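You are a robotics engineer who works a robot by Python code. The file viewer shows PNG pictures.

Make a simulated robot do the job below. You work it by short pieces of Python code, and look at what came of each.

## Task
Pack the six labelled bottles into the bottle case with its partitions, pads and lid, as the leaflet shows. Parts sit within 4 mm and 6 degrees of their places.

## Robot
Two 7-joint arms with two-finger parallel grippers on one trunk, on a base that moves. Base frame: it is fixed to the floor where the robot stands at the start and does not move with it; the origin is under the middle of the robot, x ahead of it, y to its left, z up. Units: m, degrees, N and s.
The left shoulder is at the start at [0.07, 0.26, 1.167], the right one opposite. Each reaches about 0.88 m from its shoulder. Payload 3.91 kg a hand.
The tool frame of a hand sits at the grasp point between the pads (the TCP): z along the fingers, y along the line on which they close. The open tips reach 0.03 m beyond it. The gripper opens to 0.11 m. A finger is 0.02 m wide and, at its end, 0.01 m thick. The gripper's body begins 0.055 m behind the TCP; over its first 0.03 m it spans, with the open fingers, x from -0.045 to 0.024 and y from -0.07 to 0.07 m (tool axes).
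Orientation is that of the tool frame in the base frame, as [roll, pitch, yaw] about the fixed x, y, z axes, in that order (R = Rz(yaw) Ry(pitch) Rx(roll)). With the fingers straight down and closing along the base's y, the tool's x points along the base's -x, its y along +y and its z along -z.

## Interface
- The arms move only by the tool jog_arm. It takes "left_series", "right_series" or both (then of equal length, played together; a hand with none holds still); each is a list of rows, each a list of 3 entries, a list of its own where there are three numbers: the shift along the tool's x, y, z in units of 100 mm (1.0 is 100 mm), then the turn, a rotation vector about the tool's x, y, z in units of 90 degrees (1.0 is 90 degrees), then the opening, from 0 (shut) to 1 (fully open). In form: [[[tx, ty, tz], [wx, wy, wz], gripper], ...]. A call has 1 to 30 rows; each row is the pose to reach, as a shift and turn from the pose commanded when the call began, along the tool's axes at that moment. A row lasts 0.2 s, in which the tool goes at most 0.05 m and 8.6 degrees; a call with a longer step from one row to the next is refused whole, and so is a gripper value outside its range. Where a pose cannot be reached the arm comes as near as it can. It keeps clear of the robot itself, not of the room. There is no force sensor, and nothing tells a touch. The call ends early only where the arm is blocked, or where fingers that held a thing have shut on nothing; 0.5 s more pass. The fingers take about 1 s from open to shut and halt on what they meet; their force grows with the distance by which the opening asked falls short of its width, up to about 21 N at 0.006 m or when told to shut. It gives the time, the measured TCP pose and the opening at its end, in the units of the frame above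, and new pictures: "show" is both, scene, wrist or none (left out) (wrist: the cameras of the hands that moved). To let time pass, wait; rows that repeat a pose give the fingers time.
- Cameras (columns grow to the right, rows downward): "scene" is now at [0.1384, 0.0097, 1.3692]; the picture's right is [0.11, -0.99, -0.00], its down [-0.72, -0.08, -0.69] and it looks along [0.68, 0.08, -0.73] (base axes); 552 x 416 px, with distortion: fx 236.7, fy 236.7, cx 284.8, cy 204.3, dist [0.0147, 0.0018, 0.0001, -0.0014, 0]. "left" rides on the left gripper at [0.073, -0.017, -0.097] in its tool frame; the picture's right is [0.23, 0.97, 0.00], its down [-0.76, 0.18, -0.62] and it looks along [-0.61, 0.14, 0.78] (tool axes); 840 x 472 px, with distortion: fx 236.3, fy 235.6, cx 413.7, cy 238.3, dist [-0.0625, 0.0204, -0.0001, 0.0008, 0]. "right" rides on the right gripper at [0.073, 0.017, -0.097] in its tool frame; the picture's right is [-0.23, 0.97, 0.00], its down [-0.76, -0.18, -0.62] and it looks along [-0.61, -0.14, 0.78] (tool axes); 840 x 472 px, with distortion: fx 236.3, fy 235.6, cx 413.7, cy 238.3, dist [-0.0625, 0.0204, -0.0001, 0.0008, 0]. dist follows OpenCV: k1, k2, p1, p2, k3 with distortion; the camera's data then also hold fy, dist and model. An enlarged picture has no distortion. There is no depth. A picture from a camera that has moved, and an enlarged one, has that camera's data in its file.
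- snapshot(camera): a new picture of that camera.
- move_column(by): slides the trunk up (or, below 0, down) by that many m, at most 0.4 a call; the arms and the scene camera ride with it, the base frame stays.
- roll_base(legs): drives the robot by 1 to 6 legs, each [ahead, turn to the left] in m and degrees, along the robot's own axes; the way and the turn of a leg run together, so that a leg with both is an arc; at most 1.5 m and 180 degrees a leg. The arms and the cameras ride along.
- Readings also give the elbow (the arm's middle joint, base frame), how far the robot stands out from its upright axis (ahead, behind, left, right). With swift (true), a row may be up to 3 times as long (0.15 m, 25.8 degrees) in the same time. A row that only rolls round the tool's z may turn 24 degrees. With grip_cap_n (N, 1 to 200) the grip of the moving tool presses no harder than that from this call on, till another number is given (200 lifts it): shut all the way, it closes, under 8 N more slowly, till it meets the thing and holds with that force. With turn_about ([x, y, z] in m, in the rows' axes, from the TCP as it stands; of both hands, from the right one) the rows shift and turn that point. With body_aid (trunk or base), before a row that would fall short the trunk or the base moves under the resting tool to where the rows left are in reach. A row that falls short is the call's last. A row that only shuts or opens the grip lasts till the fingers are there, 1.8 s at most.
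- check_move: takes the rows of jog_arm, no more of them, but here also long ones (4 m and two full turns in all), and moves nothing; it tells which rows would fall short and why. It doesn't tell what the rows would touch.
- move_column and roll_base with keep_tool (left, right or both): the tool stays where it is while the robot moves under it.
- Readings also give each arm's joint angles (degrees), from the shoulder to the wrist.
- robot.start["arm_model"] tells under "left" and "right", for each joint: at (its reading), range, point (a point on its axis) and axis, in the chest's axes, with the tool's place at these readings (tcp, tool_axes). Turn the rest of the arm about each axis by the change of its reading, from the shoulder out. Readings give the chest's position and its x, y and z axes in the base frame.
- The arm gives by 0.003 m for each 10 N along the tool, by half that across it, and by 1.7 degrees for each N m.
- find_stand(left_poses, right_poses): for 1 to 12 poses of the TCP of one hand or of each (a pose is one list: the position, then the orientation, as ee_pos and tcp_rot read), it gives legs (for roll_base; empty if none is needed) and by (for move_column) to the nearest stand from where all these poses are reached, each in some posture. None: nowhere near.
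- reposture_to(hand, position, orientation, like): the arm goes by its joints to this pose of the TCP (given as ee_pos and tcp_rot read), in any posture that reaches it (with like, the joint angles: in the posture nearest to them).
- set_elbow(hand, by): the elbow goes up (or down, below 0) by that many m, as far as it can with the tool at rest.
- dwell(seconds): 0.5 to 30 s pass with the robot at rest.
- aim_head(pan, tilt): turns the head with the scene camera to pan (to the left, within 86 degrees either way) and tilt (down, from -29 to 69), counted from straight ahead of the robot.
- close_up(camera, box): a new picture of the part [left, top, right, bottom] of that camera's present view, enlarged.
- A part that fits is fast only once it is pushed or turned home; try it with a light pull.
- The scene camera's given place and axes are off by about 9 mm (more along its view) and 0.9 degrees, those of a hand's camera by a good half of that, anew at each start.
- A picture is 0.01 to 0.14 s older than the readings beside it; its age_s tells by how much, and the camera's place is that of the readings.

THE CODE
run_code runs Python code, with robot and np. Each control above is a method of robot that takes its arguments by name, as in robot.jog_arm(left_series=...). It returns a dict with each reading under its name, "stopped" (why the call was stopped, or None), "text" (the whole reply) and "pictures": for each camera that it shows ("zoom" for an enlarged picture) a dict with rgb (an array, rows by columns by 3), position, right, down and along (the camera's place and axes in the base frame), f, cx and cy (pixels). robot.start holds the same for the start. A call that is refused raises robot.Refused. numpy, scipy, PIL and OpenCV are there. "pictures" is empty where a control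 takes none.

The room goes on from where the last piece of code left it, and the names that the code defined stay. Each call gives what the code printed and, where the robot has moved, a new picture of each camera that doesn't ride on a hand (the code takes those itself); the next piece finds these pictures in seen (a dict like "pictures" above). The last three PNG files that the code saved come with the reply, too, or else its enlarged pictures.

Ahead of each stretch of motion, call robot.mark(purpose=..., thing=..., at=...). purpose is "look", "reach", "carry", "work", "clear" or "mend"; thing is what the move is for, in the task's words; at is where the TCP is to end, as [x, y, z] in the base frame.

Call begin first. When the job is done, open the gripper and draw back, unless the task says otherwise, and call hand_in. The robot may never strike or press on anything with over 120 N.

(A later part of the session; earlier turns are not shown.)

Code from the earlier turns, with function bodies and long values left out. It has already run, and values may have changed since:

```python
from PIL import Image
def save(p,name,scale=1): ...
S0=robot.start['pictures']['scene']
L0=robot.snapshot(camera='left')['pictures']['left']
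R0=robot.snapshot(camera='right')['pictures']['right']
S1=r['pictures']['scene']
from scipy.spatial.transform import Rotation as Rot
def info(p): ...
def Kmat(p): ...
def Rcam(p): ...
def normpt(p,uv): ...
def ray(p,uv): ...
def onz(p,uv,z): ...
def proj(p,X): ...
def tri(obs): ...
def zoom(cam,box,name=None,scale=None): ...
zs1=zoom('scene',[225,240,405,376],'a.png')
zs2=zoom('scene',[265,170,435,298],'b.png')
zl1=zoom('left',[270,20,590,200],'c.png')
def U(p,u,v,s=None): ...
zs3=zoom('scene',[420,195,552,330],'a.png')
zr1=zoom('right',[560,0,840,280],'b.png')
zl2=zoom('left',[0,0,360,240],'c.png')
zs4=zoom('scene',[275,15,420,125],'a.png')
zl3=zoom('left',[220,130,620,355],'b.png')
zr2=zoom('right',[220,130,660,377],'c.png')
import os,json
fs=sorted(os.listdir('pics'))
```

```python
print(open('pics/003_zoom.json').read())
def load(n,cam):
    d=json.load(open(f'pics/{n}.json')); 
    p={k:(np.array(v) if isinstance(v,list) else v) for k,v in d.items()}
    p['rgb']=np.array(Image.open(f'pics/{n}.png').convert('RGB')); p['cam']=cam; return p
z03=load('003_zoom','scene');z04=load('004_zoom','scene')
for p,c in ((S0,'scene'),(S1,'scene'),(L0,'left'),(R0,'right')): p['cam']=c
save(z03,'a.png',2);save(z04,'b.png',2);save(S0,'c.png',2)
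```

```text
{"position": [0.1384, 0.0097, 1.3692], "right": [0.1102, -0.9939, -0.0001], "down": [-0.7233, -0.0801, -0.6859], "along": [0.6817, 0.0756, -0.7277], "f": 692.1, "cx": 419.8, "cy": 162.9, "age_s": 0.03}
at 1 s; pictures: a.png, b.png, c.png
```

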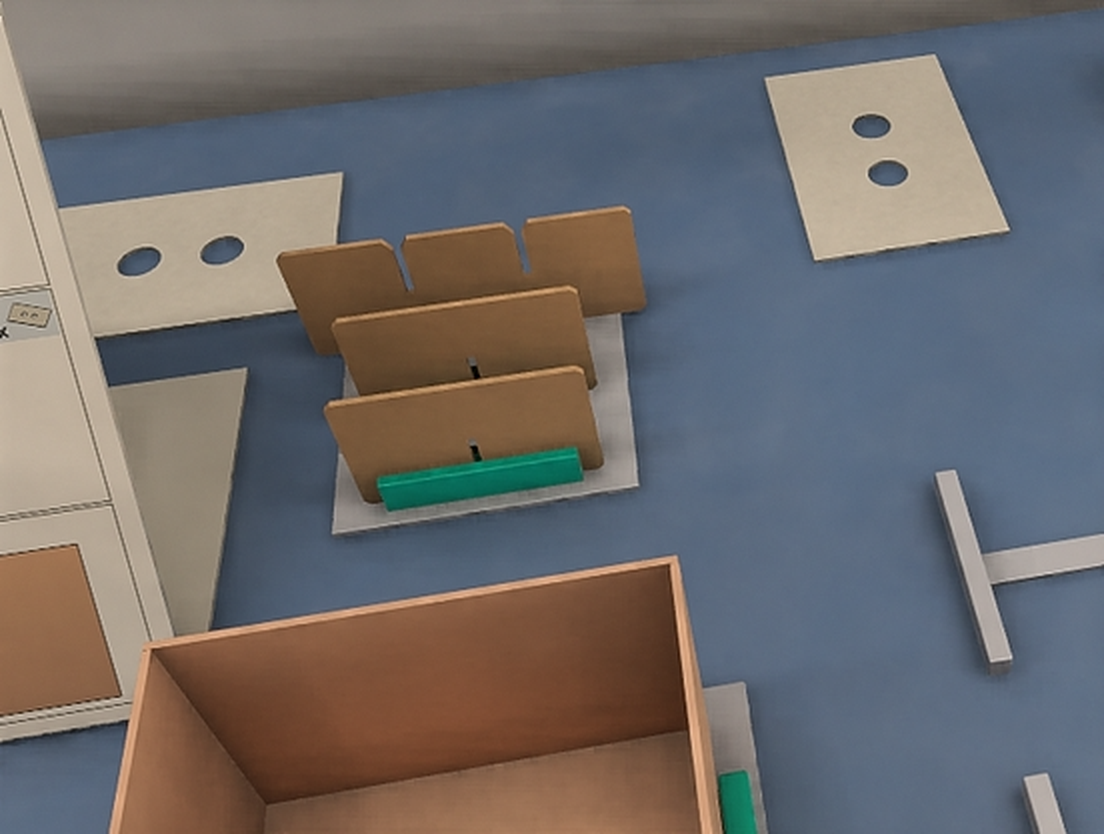

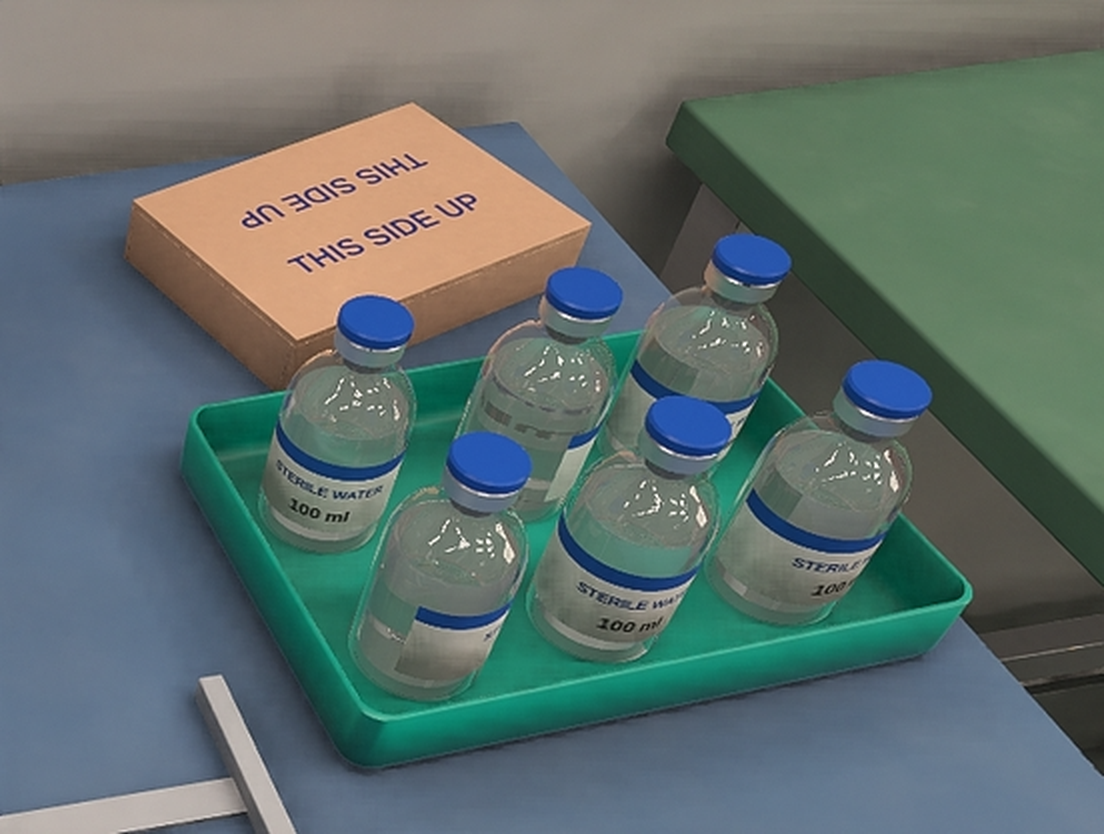

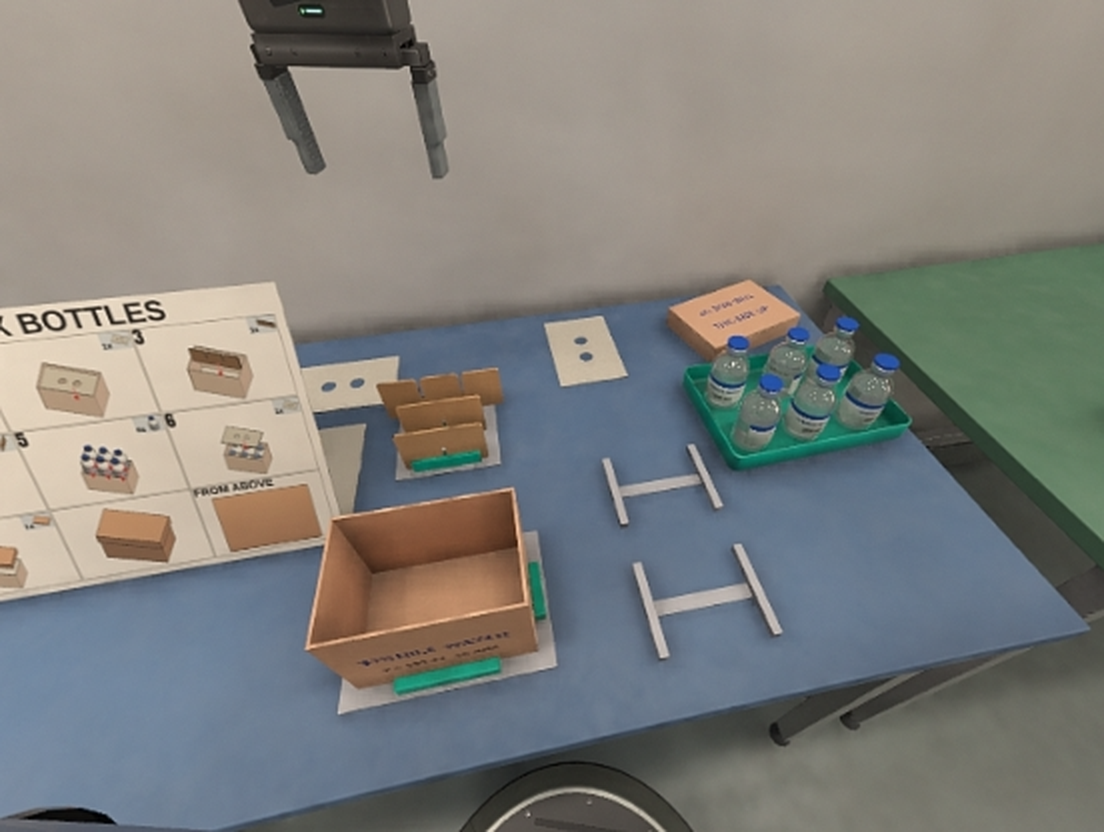

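```python
from scipy.optimize import least_squares
def RPY(e): return Rot.from_euler('xyz',e,degrees=True).as_matrix()
ST=dict(robot.start)
def tcp(st,h): return np.array(st[h+'_ee_pos'],float),RPY(st[h+'_tcp_rot'])
for p in (S0,S1,L0,R0,z03,z04,zs1,zs2,zs3,zs4,zl1,zl2,zl3,zr1,zr2): p['st']=ST
OBS=[]  # (name,pic,uv,sigma_px)
def add(p,d,s=None,sig=0.6):
    for k,(u,v) in d.items(): OBS.append((k,p,U(p,u,v,s)[1],sig))
add(zs2,dict(padR_nl=(775,389),padR_nr=(1038,440),padR_fl=(776,162),padR_fr=(1000,198),padR_h1=(896,319),padR_h2=(891,257),rack_nl=(167,482),rack_nr=(494,561),padL_fr=(289,117),padL_h1=(151,157),padL_h2=(73,141),leafbase=(139,281),case_fr=(549,674),H1_lf=(867,700)))
add(zl1,dict(padR_nl=(265,467),padR_nr=(62,487),rack_nl=(763,74),rack_nr=(423,108),padL_fr=(755,661),padL_h1=(873,563),padL_h2=(955,557),leafbase=(852,377),H1_lf=(58,57)))
add(zl2,dict(padR_fl=(1123,623),lid_nl=(679,460),lid_fl=(824,614),lid_fr=(656,683),lid_nr=(498,553),H1_rf=(686,124),b1=(493,347),b2=(328,362),b3=(205,386),b4=(316,130),b5=(154,160),H1_lf=(903,101)))
add(zs3,dict(lid_nl=(635,292),lid_fl=(474,85),lid_fr=(866,85),lid_nr=(1087,293),b1=(771,311),b4=(889,520),H1_lf=(72,513),H1_rf=(420,602)))
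add(z03,dict(padR_nl=(815,260),padR_nr=(1009,230),padR_fl=(765,78),padR_fr=(935,55),padR_h1=(888,173),padR_h2=(871,126),rack_nl=(332,533),rack_nr=(638,485),padL_fr=(343,173),padL_h1=(222,250),padL_h2=(139,261),leafbase=(248,368),case_fr=(678,556),case_fl=(144,644),H1_lf=(945,471),H1_ln=(1001,661),H2_lf=(1036,775)))
add(z04,dict(lid_nl=(297,340),lid_fl=(133,200),lid_fr=(412,102),lid_nr=(590,223),b1=(376,318),b2=(585,289),b3=(753,256),b4=(490,458),b5=(689,422),b6=(889,386),H1_rf=(210,677)))
add(zs1,dict(case_fr=(764,208),case_fl=(243,71),case_nl=(88,391),case_nr=(706,596),H1_lf=(1064,233),H1_ln=(1070,484),H2_lf=(1073,635),fix_nr=(699,823),fix_nl=(74,593),fix_fr=(760,361),caseb_nr=(654,740),caseb_nl=(140,558)))
add(zr1,dict(padR_nl=(782,520),padR_nr=(616,576),padR_fl=(741,650),padR_h1=(685,598),padR_h2=(677,630),rack_nr=(1062,283),fix_fr=(1078,122),b4=(551,584),H1_rf=(578,456),H1_lf=(795,370),H2_lf=(874,118)))
add(S0,dict(case_nl=(305,648),case_nr=(531,603),fix_nr=(556,666),fix_nl=(338,713)),sig=0.5)
# tool-frame points: T<hand>:<name>
add(zs4,{'Tleft:tipPn':(298,671),'Tleft:tipPf':(331,651),'Tleft:tipMn':(691,762),'Tleft:s1':(330,280),'Tleft:s2':(410,290),'Tleft:s3':(621,314),'Tleft:s4':(715,324)})
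add(zl3,{'Tleft:tipMn':(363,134),'Tleft:tipMf':(363,221),'Tleft:tipPn':(916,256),'Tleft:tipPf':(877,327),'Tleft:s4':(137,505),'Tleft:s3':(429,547),'Tleft:s2':(1028,632),'Tleft:s1':(1238,662)},sig=1)
add(zr2,{'Tright:tipPn':(853,128),'Tright:tipPf':(850,212),'Tright:tipMn':(314,245),'Tright:tipMf':(351,311),'Tright:s1':(1233,531),'Tright:s2':(896,573),'Tright:s3':(238,651),'Tright:s4':(20,678)},sig=1)
CE={c:np.zeros(6) for c in ('scene','left','right')}
TP0=np.array([0.009,0.055,0.03,0.022,0.055,0.03,-0.067]); TPS=np.array([0.001,0.0004,0.0005,0.01,0.01,0.01,0.01])
def toolpt(n,t):
    if n.startswith('tip'): return np.array([t[0] if n[4]=='n' else -t[0], t[1] if n[3]=='P' else -t[1], t[2]])
    return np.array([t[3],{'s1':t[4],'s2':t[5],'s3':-t[5],'s4':-t[4]}[n],t[6]])
def cpose(p,ce=None):
    e=(ce or CE)[p['cam']]; R=p.get('_R')
    if R is None: R=p['_R']=Rcam(p)
    return np.array(p['position'])+R@e[3:], R@Rot.from_rotvec(e[:3]).as_matrix()
def C(p):
    o,R=cpose(p); q=dict(p); q.pop('_R',None); q.update(position=o,right=R[:,0],down=R[:,1],along=R[:,2]); return q
LEVEL=[['padR_nl','padR_nr','padR_fl','padR_fr','padR_h1','padR_h2','padL_fr','padL_h1','padL_h2','padL_fl','padL_nl','padL_nr'],['lid_nl','lid_fl','lid_fr','lid_nr'],['b1','b2','b3','b4','b5','b6'],['case_fr','case_fl','case_nl','case_nr'],['H1_lf','H1_ln','H1_rf','H2_lf'],['fix_nr','fix_nl','fix_fr','rack_nl','rack_nr','caseb_nr','caseb_nl']]
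VERT=[('case_nr','caseb_nr'),('case_nl','caseb_nl')]
PT={}
def BA(verbose=True):
    global TP
    names=sorted({o[0] for o in OBS if not o[0].startswith('T')}); idx={n:i for i,n in enumerate(names)}
    for n in names:
        if n not in PT:
            o=[x for x in OBS if x[0]==n][0]; PT[n]=onz(C(o[1]),o[2],0.88)
    pics={id(o[1]):o[1] for o in OBS}
    nn=np.array([normpt(o[1],o[2])[:2] for o in OBS]); w=np.array([o[1]['f']/o[3] for o in OBS])
    tc=[tcp(o[1]['st'],o[0][1:].split(':')[0]) if o[0][0]=='T' else None for o in OBS]
    cams=['scene','left','right']
    def un(x): return {c:x[6*i:6*i+6] for i,c in enumerate(cams)},x[18:25],x[25:].reshape(-1,3)
    def f(x):
        ce,t,P=un(x); cp={k:cpose(p,ce) for k,p in pics.items()}
        c=np.zeros((len(OBS),3))
        for i,o in enumerate(OBS):
            X=P[idx[o[0]]] if tc[i] is None else tc[i][0]+tc[i][1]@toolpt(o[0].split(':')[1],t)
            oo,R=cp[id(o[1])]; c[i]=(X-oo)@R
        r=[((c[:,:2]/c[:,2:]-nn)*w[:,None]).ravel()]
        for cn in cams:
            k=1 if cn=='scene' else 0.6
            r.append(ce[cn]/(k*np.array([.012,.012,.012,.006,.006,.009])))
        r.append((t-TP0)/TPS)
        for g in LEVEL:
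            z=P[[idx[n] for n in g if n in idx],2]
            if len(z): r.append((z-z.mean())/0.0003)
        for a,b in VERT: r.append((P[idx[a]]-P[idx[b]])[:2]/0.0003)
        return np.concatenate(r)
    x0=np.concatenate([CE[c] for c in cams]+[TP0]+[PT[n] for n in names])
    s=least_squares(f,x0,loss='soft_l1',f_scale=2,x_scale=0.001,max_nfev=30)
    ce,TP,P=un(s.x); CE.update({k:v.copy() for k,v in ce.items()})
    cov=np.sqrt(np.diag(np.linalg.pinv(s.jac.T@s.jac)))
    for n in names: PT[n]=P[idx[n]].copy()
    r=s.fun[:2*len(OBS)].reshape(-1,2); print('rms',r.std())
    for i,c in enumerate(cams): print(c,np.degrees(CE[c][:3]).round(2),(CE[c][3:]*1e3).round(1),'+-',np.degrees(cov[6*i:6*i+3]).round(2),(cov[6*i+3:6*i+6]*1e3).round(1))
    print('TP',TP)
    for o,rr in zip(OBS,r):
        if np.abs(rr).max()>2.5: print('big',o[0],o[1]['cam'],rr)
    if verbose:
        for n in names: print(n,PT[n],(cov[25+3*idx[n]:28+3*idx[n]]*1e3).round(1))
BA()
D=lambda a,b: round(float(np.linalg.norm(PT[a]-PT[b])),4)
for o in ('padR','lid','case'): print(o,D(o+'_nl',o+'_nr'),D(o+'_fl',o+'_fr'),D(o+'_nl',o+'_fl'),D(o+'_nr',o+'_fr'))
```

```text
rms 30.434853356893704
scene [-0.04 -0.17  0.24] [-1.4 -2.6 -3.1] +- [0.21 0.18 0.08] [1.4 2.5 1.2]
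left [ 0.52  0.42 -0.45] [-8.5  1.2 -6.3] +- [0.26 0.22 0.11] [0.7 1.  1.7]
right [0.24 0.73 0.02] [-6.2 -4.7  4.1] +- [0.2  0.19 0.1 ] [0.4 1.  1.6]
TP [ 0.0094  0.0591  0.0318  0.0213  0.0521  0.0283 -0.0649]
big padR_nl left [-44.7761 -22.8639]
big padR_nr left [-50.7941 -23.2045]
big rack_nl left [-35.1225 -28.8702]
big rack_nr left [-37.1676 -27.4686]
big padL_fr left [-38.0614 -15.6949]
big padL_h1 left [-36.2578 -20.0225]
big padL_h2 left [-36.4744 -18.8622]
big leafbase left [-36.5691 -23.2177]
big H1_lf left [-32.8788 -16.1027]
big padR_fl left [-32.1506 -11.3998]
big lid_fl left [-1.3854  4.1183]
big lid_nr left [-3.1178 -0.5557]
big H1_rf left [-0.7765 -2.616 ]
big b1 left [25.6747  7.7851]
big b2 left [11.2844  0.4961]
big b3 left [10.3388 -0.0843]
big b4 left [41.3179 14.3592]
big b5 left [15.7483  0.2369]
big H1_lf left [-23.3099 -12.4021]
big lid_nl scene [-34.9735  -0.0283]
big lid_fl scene [-32.375    0.6328]
big lid_fr scene [-48.2589   0.2791]
big lid_nr scene [-53.9173  -1.5837]
big b1 scene [ 35.2629 123.7006]
big b4 scene [ 54.0597 157.089 ]
big H1_lf scene [-1.8156 -2.7856]
big H1_rf scene [-34.372  -22.9055]
big padR_nl scene [-0.4535 -6.9327]
big padR_nr scene [-0.4224 -6.8216]
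big padR_fl scene [-1.0516 -5.543 ]
big padR_fr scene [ 0.5865 -5.3525]
big padR_h1 scene [ 0.6255 -4.5711]
big padR_h2 scene [ 0.5049 -4.7928]
big rack_nl scene [-1.9575 -4.5111]
big rack_nr scene [-1.0653 -6.3015]
big padL_fr scene [-1.4986 -6.6932]
big padL_h1 scene [-2.0274 -5.0941]
big padL_h2 scene [-2.6232 -5.2453]
big leafbase scene [-2.9348 -6.9089]
big case_fr scene [22.7005 -4.5986]
big case_fl scene [8.7652 0.6044]
big H1_lf scene [-1.6788 -5.2947]
big H2_lf scene [-0.8663 -2.7523]
big lid_nl scene [-21.6676   5.3777]
big lid_fl scene [-20.5064   3.3992]
big lid_fr scene [-26.2842   6.7285]
big lid_nr scene [-27.6817   8.1911]
big b1 scene [65.0538 90.7219]
big b2 scene [87.123  89.7145]
big b3 scene [87.8685 86.6129]
big b4 scene [ 79.8243 107.7102]
big b5 scene [107.1248 106.4676]
big b6 scene [ 3.6959 -3.6707]
big H1_rf scene [-29.7318 -12.5503]
big case_fl scene [-16.3674  -0.2306]
big case_nl scene [ 1.4231 11.0264]
big case_nr scene [1.9884 6.5586]
big fix_nl scene [2.7353 1.7542]
big fix_fr scene [7.7638 1.5396]
big caseb_nr scene [ 0.3918 -6.7047]
big caseb_nl scene [ 1.483  -5.1918]
big padR_nr right [3.2547 1.0169]
big padR_fl right [-4.5129 -3.3474]
big rack_nr right [1.7952 3.8604]
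big fix_fr right [8.3832 2.6613]
big b4 right [-231.3763  -26.2763]
big H1_rf right [11.9736  0.9275]
big H1_lf right [-13.634   3.618]
big case_nl scene [15.4201  1.7666]
big case_nr scene [9.9911 1.1097]
big Tleft:tipPn scene [-24.7992   2.0084]
big Tleft:tipPf scene [-23.9904   2.1274]
big Tleft:tipMn scene [-8.9222  6.7972]
big Tleft:s1 scene [-27.8906  -6.2001]
big Tleft:s2 scene [-19.2716  -5.1569]
big Tleft:s4 scene [11.5138  1.9993]
big Tleft:tipMn left [4.0821 6.6394]
big Tleft:tipMf left [1.9966 4.0556]
big Tleft:tipPn left [1.4459 7.4052]
big Tleft:tipPf left [0.942 4.236]
big Tleft:s3 left [6.5356 1.2886]
big Tright:tipPn right [-3.7693  5.6687]
big Tright:tipPf right [-4.8847  2.9228]
big Tright:tipMn right [-6.3155  2.8114]
big Tright:tipMf right [-7.3469  1.4365]
big Tright:s1 right [0.9201 4.3577]
big Tright:s2 right [3.5059 3.3921]
big Tright:s3 right [5.2814 4.5758]
big Tright:s4 right [-1.6209  5.1078]
H1_lf [0.5223 0.0093 0.8765] [2.  1.1 2.7]
H1_ln [ 0.4254 -0.0199  0.8777] [1.7 0.9 2.7]
H1_rf [ 0.5593 -0.0906  0.8769] [1.9 1.9 2.7]
H2_lf [ 0.3799 -0.0337  0.8775] [1.5 0.8 2.7]
b1 [ 0.6998 -0.2171  0.8846] [19.2 41.  48.4]
b2 [ 0.7308 -0.3241  0.8847] [24.1 58.7 48.4]
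b3 [ 0.7646 -0.4068  0.8847] [27.7 67.5 48.4]
b4 [ 0.6082 -0.2532  0.8851] [13.5 50.5 48.4]
b5 [ 0.6393 -0.351   0.8849] [14.4 62.  48.4]
b6 [ 0.7527 -0.4188  0.8831] [60.8 42.7 48.5]
case_fl [0.3943 0.3193 0.8813] [24.  25.3 45.6]
case_fr [0.4625 0.1068 0.8811] [30.8  4.9 45.6]
case_nl [0.2573 0.2675 0.8815] [11.7 19.1 45.6]
case_nr [0.3216 0.0637 0.8813] [17.6  1.3 45.6]
caseb_nl [0.2321 0.2217 0.8774] [1.7 1.9 3.3]
caseb_nr [0.2816 0.0618 0.8774] [2.2 1.2 3.3]
fix_fr [0.4085 0.08   0.877 ] [1.9 1.6 3.3]
fix_nl [0.2104 0.2298 0.8779] [1.1 1.6 3.4]
fix_nr [0.2683 0.0408 0.8776] [1.3 0.8 3.3]
leafbase [0.548  0.3466 0.8794] [10.5  7.7 12.5]
lid_fl [ 0.8531 -0.0709  0.8842] [4.3 2.1 3.3]
lid_fr [ 0.9562 -0.2196  0.8842] [5.1 3.6 3.3]
lid_nl [ 0.7475 -0.1427  0.8842] [3.4 2.2 3.3]
lid_nr [ 0.8511 -0.2913  0.8842] [4.2 3.5 3.3]
padL_fr [0.6931 0.3519 0.8789] [3.4 3.  3.2]
padL_h1 [0.6251 0.3925 0.8789] [3.1 3.1 3.2]
padL_h2 [0.6127 0.4323 0.879 ] [3.1 3.4 3.2]
padR_fl [0.8019 0.1322 0.8791] [3.9 2.  3.2]
padR_fr [0.8356 0.0321 0.8787] [4.2 1.8 3.2]
padR_h1 [0.7224 0.0509 0.8787] [3.3 1.6 3.2]
padR_h2 [0.7627 0.0642 0.8788] [3.6 1.7 3.2]
padR_nl [0.6523 0.0835 0.8781] [3.  1.6 3.2]
padR_nr [ 0.686  -0.0157  0.8778] [3.1 1.4 3.2]
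rack_nl [0.4595 0.2717 0.8773] [2.3 2.  3.3]
rack_nr [0.501  0.1451 0.8761] [2.4 1.4 3.3]
padR 0.1048 0.1056 0.1573 0.1571
lid 0.1812 0.181 0.1277 0.1272
case 0.2137 0.2232 0.1465 0.1473
at 1 s; pictures: none, as the robot has not moved
```

```python
def BA(verbose=True,thr=2.5):
    global TP
    names=sorted({o[0] for o in OBS if not o[0].startswith('T')}); idx={n:i for i,n in enumerate(names)}
    for n in names:
        if n not in PT:
            os_=[(C(x[1]),x[2]) for x in OBS if x[0]==n]
            ps=np.array([o[0]['position'] for o in os_])
            PT[n]=tri(os_)[0] if np.ptp(ps,axis=0).max()>0.03 else onz(*os_[0],0.86)
    pics=list({id(o[1]):o[1] for o in OBS}.values()); pi={id(p):i for i,p in enumerate(pics)}
    oi=np.array([pi[id(o[1])] for o in OBS]); xi=np.array([idx.get(o[0],0) for o in OBS])
    nn=np.array([normpt(o[1],o[2])[:2] for o in OBS]); w=np.array([o[1]['f']/o[3] for o in OBS])
    tc=[(i,o[0].split(':')[1],*tcp(o[1]['st'],o[0][1:].split(':')[0])) for i,o in enumerate(OBS) if o[0][0]=='T']
    cams=['scene','left','right']
    P0=np.array([p['position'] for p in pics])[oi]; R0_=np.array([Rcam(p) for p in pics])[oi]; ci=np.array([cams.index(p['cam']) for p in pics])[oi]
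    def un(x): return x[:18].reshape(3,6),x[18:25],x[25:].reshape(-1,3)
    lv=[[idx[n] for n in g if n in idx] for g in LEVEL]
    def f(x):
        ce,t,P=un(x); X=P[xi].copy()
        for i,n,tp,tR in tc: X[i]=tp+tR@toolpt(n,t)
        c=np.einsum('ni,nij->nj',X-P0,R0_)-ce[ci,3:]
        c=np.einsum('ni,nij->nj',c,Rot.from_rotvec(ce[:,:3]).as_matrix()[ci])
        r=[((c[:,:2]/c[:,2:]-nn)*w[:,None]).ravel()]
        r.append((ce/(np.array([[1],[.6],[.6]])*np.array([.012,.012,.012,.006,.006,.009]))).ravel())
        r.append((t-TP0)/TPS)
        for g in lv:
            if len(g): z=P[g,2]; r.append((z-z.mean())/0.0003)
        for a,b in VERT: r.append((P[idx[a]]-P[idx[b]])[:2]/0.0003)
        return np.concatenate(r)
    x0=np.concatenate([CE[c] for c in cams]+[TP0]+[PT[n] for n in names])
    s=least_squares(f,x0,method='lm',max_nfev=6000)
    s=least_squares(f,s.x,loss='soft_l1',f_scale=2,x_scale=0.001,max_nfev=20)
    ce,TP,P=un(s.x); CE.update({k:v.copy() for k,v in zip(cams,ce)})
    cov=np.sqrt(np.diag(np.linalg.pinv(s.jac.T@s.jac)))
    for n in names: PT[n]=P[idx[n]].copy()
    r=s.fun[:2*len(OBS)].reshape(-1,2); print('rms',r.std())
    for i,c in enumerate(cams): print(c,np.degrees(CE[c][:3]).round(2),(CE[c][3:]*1e3).round(1),'+-',np.degrees(cov[6*i:6*i+3]).round(2),(cov[6*i+3:6*i+6]*1e3).round(1))
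    print('TP',TP)
    k=0
    for o,rr in zip(OBS,r):
        if np.abs(rr).max()>thr and k<25: print('big',o[0],o[1]['cam'],np.round(o[2]),rr.round(1));k+=1
    if verbose:
        for n in names: print(n,PT[n],(cov[25+3*idx[n]:28+3*idx[n]]*1e3).round(1))
PT.clear()
for c in CE: CE[c]=np.zeros(6)
BA()
for o in ('padR','lid','case'): print(o,D(o+'_nl',o+'_nr'),D(o+'_fl',o+'_fr'),D(o+'_nl',o+'_fl'),D(o+'_nr',o+'_fr'))
```

```text
rms 0.621136452932699
scene [-0.09 -1.22  0.25] [ 2.9 -4.9 -1.5] +- [0.07 0.06 0.03] [0.5 0.8 0.5]
left [-0.18 -0.43 -0.34] [-5.   1.2  0.4] +- [0.08 0.05 0.04] [0.1 0.4 0.5]
right [ 0.46 -0.11  0.12] [-5.4 -3.   9.4] +- [0.08 0.05 0.04] [0.1 0.4 0.5]
TP [ 0.0093  0.0559  0.03    0.0236  0.0459  0.0252 -0.0644]
H1_lf [0.532  0.0157 0.862 ] [0.6 0.3 0.8]
H1_ln [ 0.4361 -0.0144  0.8619] [0.6 0.3 0.9]
H1_rf [ 0.568  -0.0988  0.8618] [0.6 0.4 0.8]
H2_lf [ 0.3889 -0.0293  0.8619] [0.5 0.3 0.9]
b1 [ 0.6706 -0.1507  0.9634] [0.8 0.5 0.8]
b2 [ 0.697  -0.2348  0.9635] [0.9 0.6 0.8]
b3 [ 0.7255 -0.3052  0.9634] [1.  0.7 0.8]
b4 [ 0.594  -0.1816  0.9633] [0.6 0.4 0.8]
b5 [ 0.6213 -0.2561  0.9635] [0.8 0.6 0.8]
b6 [ 0.6491 -0.3335  0.9634] [1.1 0.8 0.9]
case_fl [0.3457 0.2689 0.9765] [0.7 0.8 1.3]
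case_fr [0.3986 0.1021 0.9764] [0.8 0.3 1.3]
case_nl [0.2342 0.234  0.9765] [0.4 0.6 1.3]
case_nr [0.2871 0.0669 0.9764] [0.5 0.4 1.3]
caseb_nl [0.2341 0.234  0.8534] [0.4 0.5 1. ]
caseb_nr [0.2872 0.0668 0.8534] [0.5 0.4 1. ]
fix_fr [0.4196 0.0915 0.8534] [0.6 0.4 1. ]
fix_nl [0.2129 0.2447 0.8534] [0.5 0.6 1. ]
fix_nr [0.2758 0.0457 0.8534] [0.5 0.4 1. ]
leafbase [0.5659 0.3717 0.8533] [0.8 0.7 1.3]
lid_fl [ 0.8557 -0.0716  0.8857] [1.3 0.6 1.1]
lid_fr [ 0.9605 -0.2227  0.8857] [1.6 0.9 1.1]
lid_nl [ 0.7519 -0.1429  0.8855] [1.1 0.6 1. ]
lid_nr [ 0.8565 -0.2937  0.8857] [1.3 0.9 1. ]
padL_fr [0.7177 0.3794 0.8531] [1.  0.7 1. ]
padL_h1 [0.6474 0.4217 0.8531] [0.9 0.7 1. ]
padL_h2 [0.6342 0.4637 0.8532] [0.8 0.8 1. ]
padR_fl [0.8315 0.1486 0.8533] [1.2 0.6 1. ]
padR_fr [0.8661 0.0451 0.8531] [1.5 0.6 1. ]
padR_h1 [0.7487 0.0636 0.8531] [1.1 0.5 0.9]
padR_h2 [0.7908 0.0776 0.8531] [1.2 0.6 1. ]
padR_nl [0.6735 0.0958 0.8531] [0.8 0.4 0.9]
padR_nr [ 0.7082 -0.0075  0.8531] [0.9 0.4 0.9]
rack_nl [0.4726 0.2904 0.8534] [0.6 0.4 0.9]
rack_nr [0.5147 0.1574 0.8533] [0.6 0.3 0.9]
padR 0.1089 0.1092 0.1665 0.1665
lid 0.1835 0.1839 0.1259 0.126
case 0.1753 0.175 0.1168 0.1168
at 1 s; pictures: none, as the robot has not moved
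```

```python
TH=np.radians(17.5); Uv=np.array([np.cos(TH),np.sin(TH),0]); Vv=np.array([-np.sin(TH),np.cos(TH),0]); Zv=np.array([0,0,1.])
def uv(X): return np.array([X@Uv,X@Vv,X[2]])
def W(u,v,z): return u*Uv+v*Vv+z*Zv
def OZ(p,u,v,z,s=None): return onz(C(p),U(p,u,v,s)[1],z)
def TRI(*o): return tri([(C(p),q) for p,q in o])
for q in [(1089,630),(600,737),(230,826),(779,286),(400,331)]: print('table',uv(OZ(S0,*q,0.85)))
X,e=TRI(U(S0,275,282),U(zl1,1161,412)); print('leaf top right',X,uv(X),e); LT=X
print('leaf bottom',uv(OZ(S0,320,545,0.85)),uv(OZ(S0,0,601,0.85)))
print('leaf top',uv(OZ(S0,0,311,X[2])))
for n in PT: print(n,uv(PT[n]))
zp=zoom('scene',[375,190,441,240],'a.png')
zq=zoom('scene',[285,192,369,255],'b.png')
zlp=zoom('left',[440,120,580,199],'c.png')
for p in (zp,zq,zlp): p['st']=ST
```

```text
table [ 0.2123 -0.5798  0.85  ]
table [ 0.2125 -0.068   0.85  ]
table [0.2127 0.2461 0.85  ]
table [ 0.8679 -0.5812  0.85  ]
table [0.8748 0.15   0.85  ]
leaf top right [0.5272 0.3602 1.1143] [0.6111 0.185  1.1143] [0.0004, 0.0004]
leaf bottom [0.4623 0.2192 0.85  ] [0.463  0.5505 0.85  ]
leaf top [0.6082 0.4244 1.1143]
H1_lf [ 0.5121 -0.145   0.862 ]
H1_ln [ 0.4116 -0.1448  0.8619]
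H1_rf [ 0.512  -0.265   0.8618]
H2_lf [ 0.362  -0.1449  0.8619]
b1 [ 0.5942 -0.3454  0.9634]
b2 [ 0.5942 -0.4335  0.9635]
b3 [ 0.6001 -0.5093  0.9634]
b4 [ 0.5119 -0.3518  0.9633]
b5 [ 0.5155 -0.4311  0.9635]
b6 [ 0.5188 -0.5132  0.9634]
case_fl [0.4106 0.1525 0.9765]
case_fr [ 0.4108 -0.0225  0.9764]
case_nl [0.2937 0.1528 0.9765]
case_nr [ 0.294  -0.0225  0.9764]
caseb_nl [0.2936 0.1528 0.8534]
caseb_nr [ 0.294  -0.0227  0.8534]
fix_fr [ 0.4277 -0.039   0.8534]
fix_nl [0.2766 0.1694 0.8534]
fix_nr [ 0.2768 -0.0393  0.8534]
leafbase [0.6515 0.1843 0.8533]
lid_fl [ 0.7945 -0.3256  0.8857]
lid_fr [ 0.8491 -0.5012  0.8857]
lid_nl [ 0.6742 -0.3624  0.8855]
lid_nr [ 0.7285 -0.5377  0.8857]
padL_fr [0.7985 0.146  0.8531]
padL_h1 [0.7443 0.2075 0.8531]
padL_h2 [0.7443 0.2516 0.8532]
padR_fl [ 0.8377 -0.1083  0.8533]
padR_fr [ 0.8396 -0.2175  0.8531]
padR_h1 [ 0.7331 -0.1645  0.8531]
padR_h2 [ 0.7776 -0.1638  0.8531]
padR_nl [ 0.6712 -0.1112  0.8531]
padR_nr [ 0.6731 -0.2201  0.8531]
rack_nl [0.538  0.1348 0.8534]
rack_nr [ 0.5382 -0.0047  0.8533]
at 1 s; pictures: a.png, b.png, c.png
```

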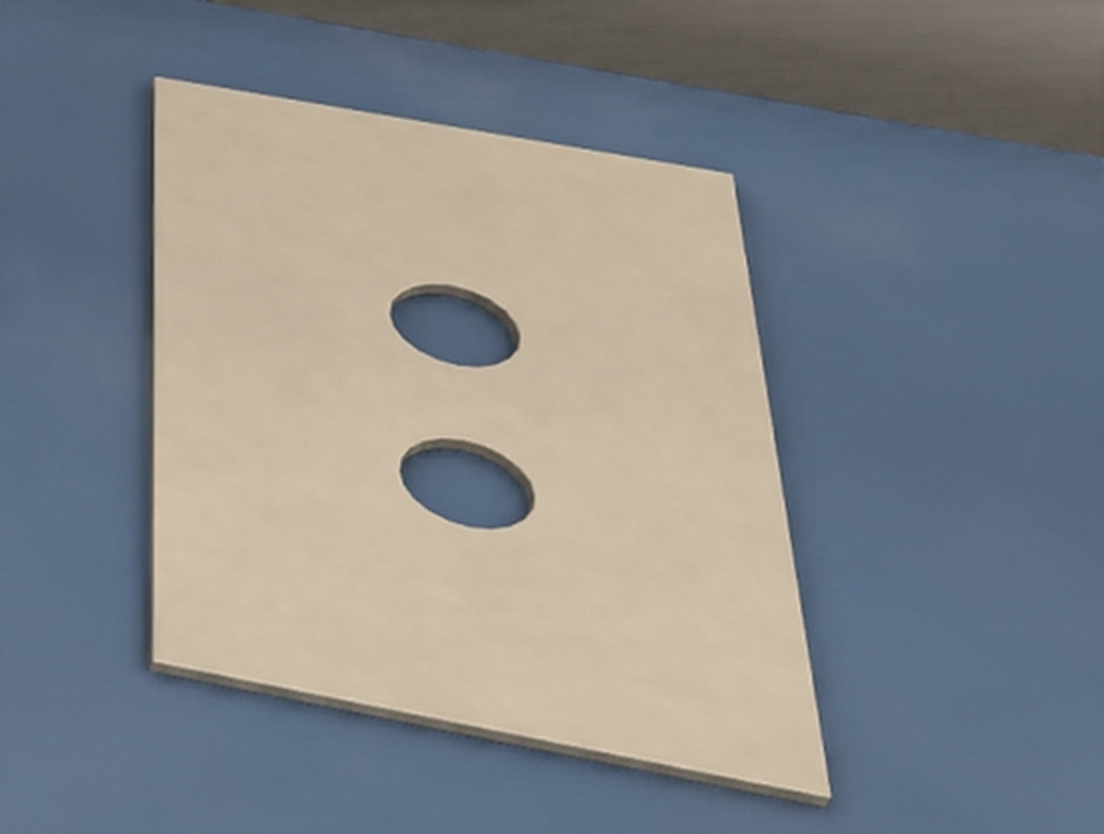

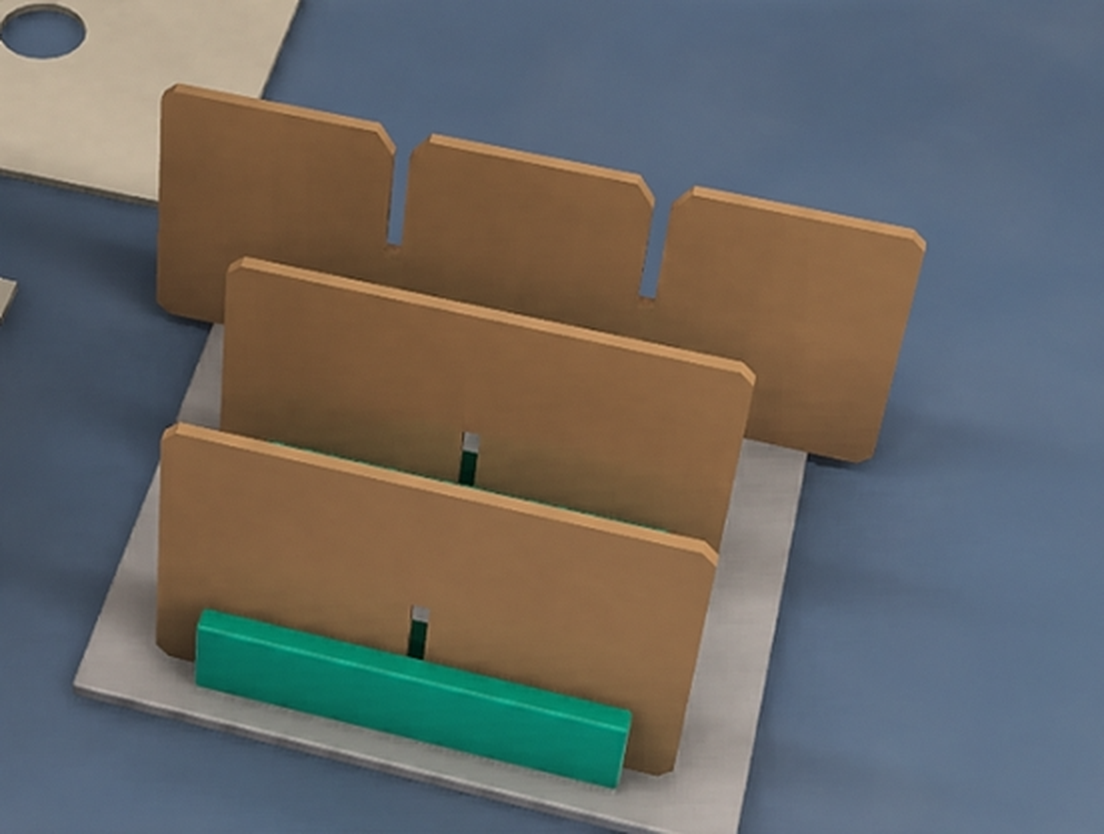

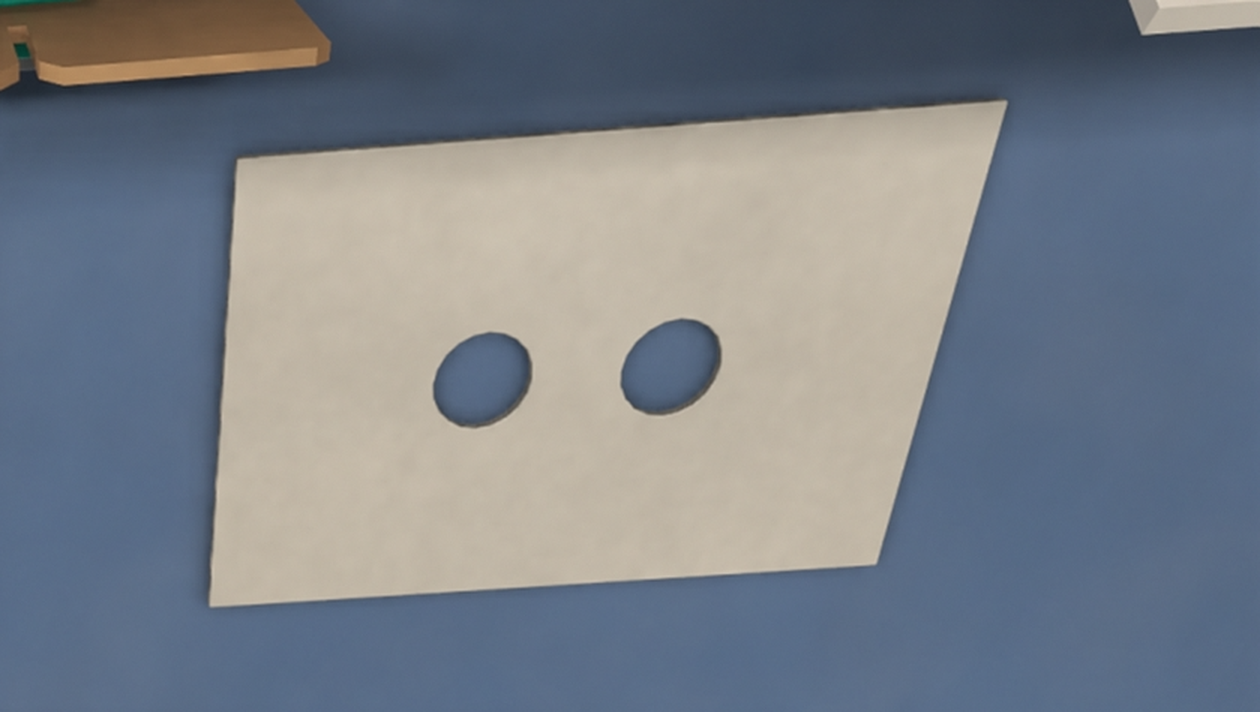

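```python
from scipy.ndimage import map_coordinates, gaussian_filter1d
def edge_pts(p,pts,nrm,rng=4,sm=0.7):
    im=p['rgb'].astype(float); t=np.arange(-rng-2,rng+2.01,0.25); out=[];st=[]
    for q,n in zip(pts,nrm):
        xy=q[None]+t[:,None]*n[None]
        pr=np.stack([map_coordinates(im[...,c],[xy[:,1],xy[:,0]],order=1,mode='nearest') for c in range(3)],1)
        g=np.linalg.norm(gaussian_filter1d(pr,sm/0.25,axis=0,order=1),axis=1)
        i=8+np.argmax(g[8:-8]); den=g[i-1]-2*g[i]+g[i+1]; d=0.5*(g[i-1]-g[i+1])/den if den<0 else 0
        out.append(q+(t[i]+0.25*np.clip(d,-1,1))*n); st.append(g[i]*4)
    return np.array(out),np.array(st)
def circle_fit(p,cen,rad,rng=4,ang=None):
    q=C(p); a=np.linspace(0,2*np.pi,48,endpoint=False) if ang is None else np.radians(ang); dirs=np.c_[np.cos(a),np.sin(a),0*a]
    cen=np.array(cen,float)
    for it in range(2):
        P=proj(q,cen+rad*dirs); T=proj(q,cen+rad*np.c_[np.cos(a+.01),np.sin(a+.01),0*a])-P; N=np.c_[T[:,1],-T[:,0]]; N/=np.linalg.norm(N,axis=1)[:,None]
        E,s=edge_pts(p,P,N,rng if it==0 else 2); X=np.array([onz(q,e,cen[2]) for e in E])
        r=least_squares(lambda x:np.linalg.norm(X[:,:2]-x[:2],axis=1)-x[2],[cen[0],cen[1],rad],loss='cauchy',f_scale=0.0002)
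        cen[:2]=r.x[:2];rad=r.x[2]
    return cen,rad,np.median(np.abs(r.fun))
def line_fit(p,a,b,rng=3,n=30,trim=0.08):
    a=np.array(a,float);b=np.array(b,float);d=(b-a)/np.linalg.norm(b-a);N=np.array([d[1],-d[0]])
    t=np.linspace(trim,1-trim,n);P=a+t[:,None]*(b-a);E,s=edge_pts(p,P,np.tile(N,(n,1)),rng);o=(E-P)@N
    r=least_squares(lambda x:x[0]+x[1]*t-o,[np.median(o),0],loss='cauchy',f_scale=0.2)
    return a+N*r.x[0],b+N*(r.x[0]+r.x[1]),np.median(np.abs(r.fun))
def isect(l,m):
    h=lambda q:np.r_[q,1]; x=np.cross(np.cross(h(l[0]),h(l[1])),np.cross(h(m[0]),h(m[1]))); return x[:2]/x[2]
def quad_fit(p,cs,rng=3):
    L=[line_fit(p,cs[i],cs[(i+1)%4],rng) for i in range(4)]
    return np.array([isect(L[i-1],L[i]) for i in range(4)]),[round(l[2],2) for l in L]
for p,n in ((zlp,'padL_h1'),(zlp,'padL_h2'),(zp,'padR_h1'),(zp,'padR_h2')):
    c,r,e=circle_fit(p,PT[n],0.0115);print(n,uv(c),2*r,e)
q,e=quad_fit(zlp,[U(zlp,*x)[1] for x in [(237,158),(1008,100),(877,564),(210,606)]]);print(e)
for n,x in zip(('nr','nl','fl','fr'),q): PT['padL_'+n]=onz(C(zlp),x,0.8531);print(n,uv(PT['padL_'+n]))
a=OZ(zp,831,796,0.8531); print(proj(C(zp),[a,a-[0,0,0.003]])*2)
zf=zoom('scene',[300,55,392,124],'a.png')
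zf2=zoom('left',[270,150,410,229],'b.png')
```

```text
padL_h1 [0.7444 0.2072 0.8531] 0.02307171339978066 5.051545117637415e-05
padL_h2 [0.7444 0.2512 0.8532] 0.0230592758948663 3.674719144708752e-05
padR_h1 [ 0.7329 -0.1646  0.8531] 0.023063733017096858 3.0510524112441033e-05
padR_h2 [ 0.777  -0.1639  0.8531] 0.023034301186029324 5.3661105697201845e-05
[np.float64(0.06), np.float64(0.04), np.float64(0.03), np.float64(0.09)]
nr [0.6896 0.1456 0.8531]
nl [0.6897 0.3127 0.8531]
fl [0.7993 0.3128 0.8531]
fr [0.7992 0.1455 0.8531]
[[830.5    795.5   ]
 [823.8343 806.8953]]
at 1 s; pictures: a.png, b.png
```

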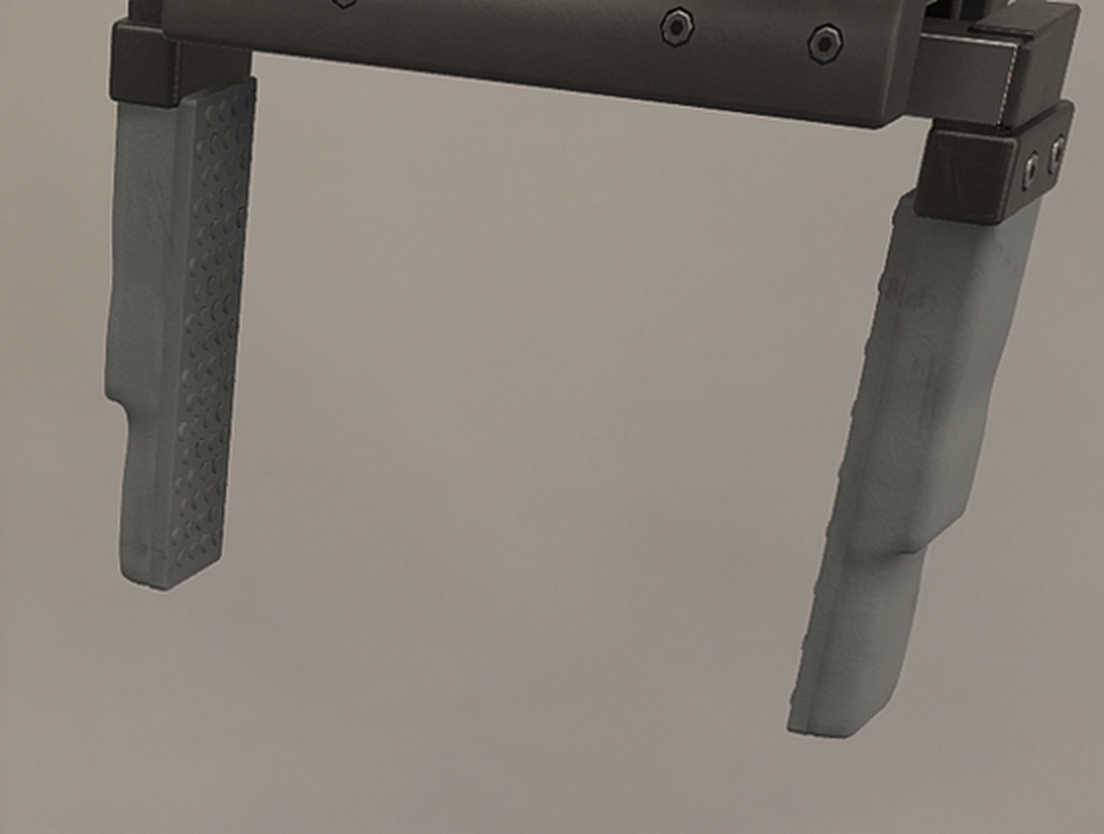

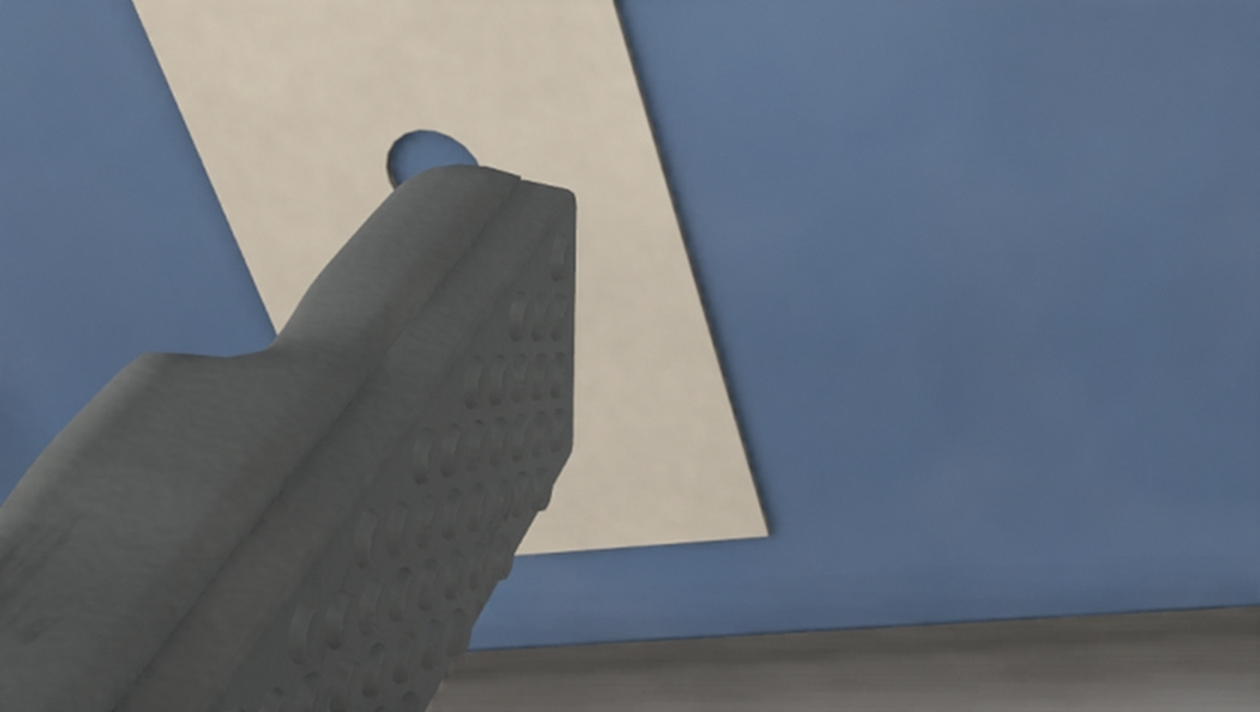

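```python
zf['st']=ST;zf2['st']=ST
def toolcam(p,h=None):
    h=h or p['cam']; t,R=tcp(p['st'],h); o,Rc=cpose(p); q=dict(p); q.pop('_R',None); M=R.T@Rc
    q.update(position=R.T@(o-t),right=M[:,0],down=M[:,1],along=M[:,2]); return q
q=toolcam(zf2); print(q['position'])
for x in [(576,205),(572,191),(573,448),(520,180),(520,176),(475,166),(430,169),(405,180)]: print(x,onz(q,U(zf2,*x)[1],0.03))
def onplane(p,uv_,n,d):
    o,r=ray(p,uv_); n=np.array(n,float); return o+r*(d-o@n)/(r@n)
q=toolcam(zf,'left')
for x in [(166,590),(221,558),(176,400),(234,400),(196,98),(256,78)]: print(x,onplane(q,U(zf,*x)[1],[0,1,0],0.0555))
for x in [(166,590),(121,572),(127,420),(105,392),(117,102),(110,95)]: print(x,onplane(q,U(zf,*x)[1],[1,0,0],0.009))
AM=robot.start['arm_model']
def FK(h,qd):
    m=AM[h]; R=np.eye(3);t=np.zeros(3);P=[]
    for i in range(7):
        a=np.array(m['axis'][i]);a/=np.linalg.norm(a);p=np.array(m['point'][i]);P.append(R@p+t)
        Ri=Rot.from_rotvec(a*np.radians(qd[i]-m['at'][i])).as_matrix(); t=R@(p-Ri@p)+t;R=R@Ri
    return R@np.array(m['tcp'])+t,R@np.array(m['tool_axes']).T,np.array(P)
def Rdown(yaw,tilt=0):  # yaw from the table's ahead; 0: camera on the robot's side
    return Rot.from_euler('z',17.5+yaw,degrees=True).as_matrix()@np.diag([-1.,1,-1])@Rot.from_euler('y',tilt,degrees=True).as_matrix()
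def pose6(p,R): return [float(x) for x in p]+[float(x) for x in Rot.from_matrix(R).as_euler('xyz',degrees=True)]
for nm,l,r_ in [('padL',[pose6(W(.7444,.229,.88),Rdown(0))],[]),('caseL',[pose6(W(.352,.065,.887),Rdown(0))],[]),('caseR',[],[pose6(W(.352,.065,.887),Rdown(0))]),
  ('padR left',[pose6(W(.755,-.164,.88),Rdown(-90))],[]),('padR right',[],[pose6(W(.755,-.164,.88),Rdown(90))]),
  ('lid',[pose6(W(.733,-.335,.885),Rdown(17))],[pose6(W(.79,-.53,.885),Rdown(17))])]:
    kw={}
    if l: kw['left_poses']=l
    if r_: kw['right_poses']=r_
    print(nm,robot.find_stand(**kw)['text'])
```

```text
[ 0.0712 -0.0219 -0.0965]
(576, 205) [ 0.0084 -0.0559  0.03  ]
(572, 191) [ 0.0093 -0.0562  0.03  ]
(573, 448) [-0.0098 -0.0558  0.03  ]
(520, 180) [ 0.0093 -0.0594  0.03  ]
(520, 176) [ 0.0096 -0.0594  0.03  ]
(475, 166) [ 0.0096 -0.0622  0.03  ]
(430, 169) [ 0.0087 -0.065   0.03  ]
(405, 180) [ 0.0076 -0.0666  0.03  ]
(166, 590) [0.0104 0.0555 0.0297]
(221, 558) [-0.0087  0.0555  0.0298]
(176, 400) [ 0.0112  0.0555 -0.0012]
(234, 400) [-0.009   0.0555  0.0037]
(196, 98) [ 0.011   0.0555 -0.0451]
(256, 78) [-0.0081  0.0555 -0.0445]
(166, 590) [0.009  0.0563 0.0303]
(121, 572) [0.009  0.0655 0.029 ]
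(127, 420) [0.009  0.0659 0.0041]
(105, 392) [0.009  0.0705 0.0004]
(117, 102) [ 0.009   0.0708 -0.0426]
(110, 95) [ 0.009   0.0722 -0.0434]
padL legs: [[0.075, 0.0]]
by: 0.0
caseL legs: [[0.0, -90.0], [-0.075, 0.0], [0.0, 90.0]]
by: 0.0
caseR legs: [[0.0, -45.0], [-0.1061, 0.0], [0.0, 45.0]]
by: 0.1
padR left legs: [[0.0, -45.0], [0.2121, 0.0], [0.0, 45.0]]
by: -0.1
padR right legs: [[0.0, 45.0], [0.1061, 0.0], [0.0, -15.0]]
by: 0.0
lid legs: [[0.0, -33.7], [0.2704, 0.0], [0.0, 33.7]]
by: -0.1
at 1 s; pictures: scene
```

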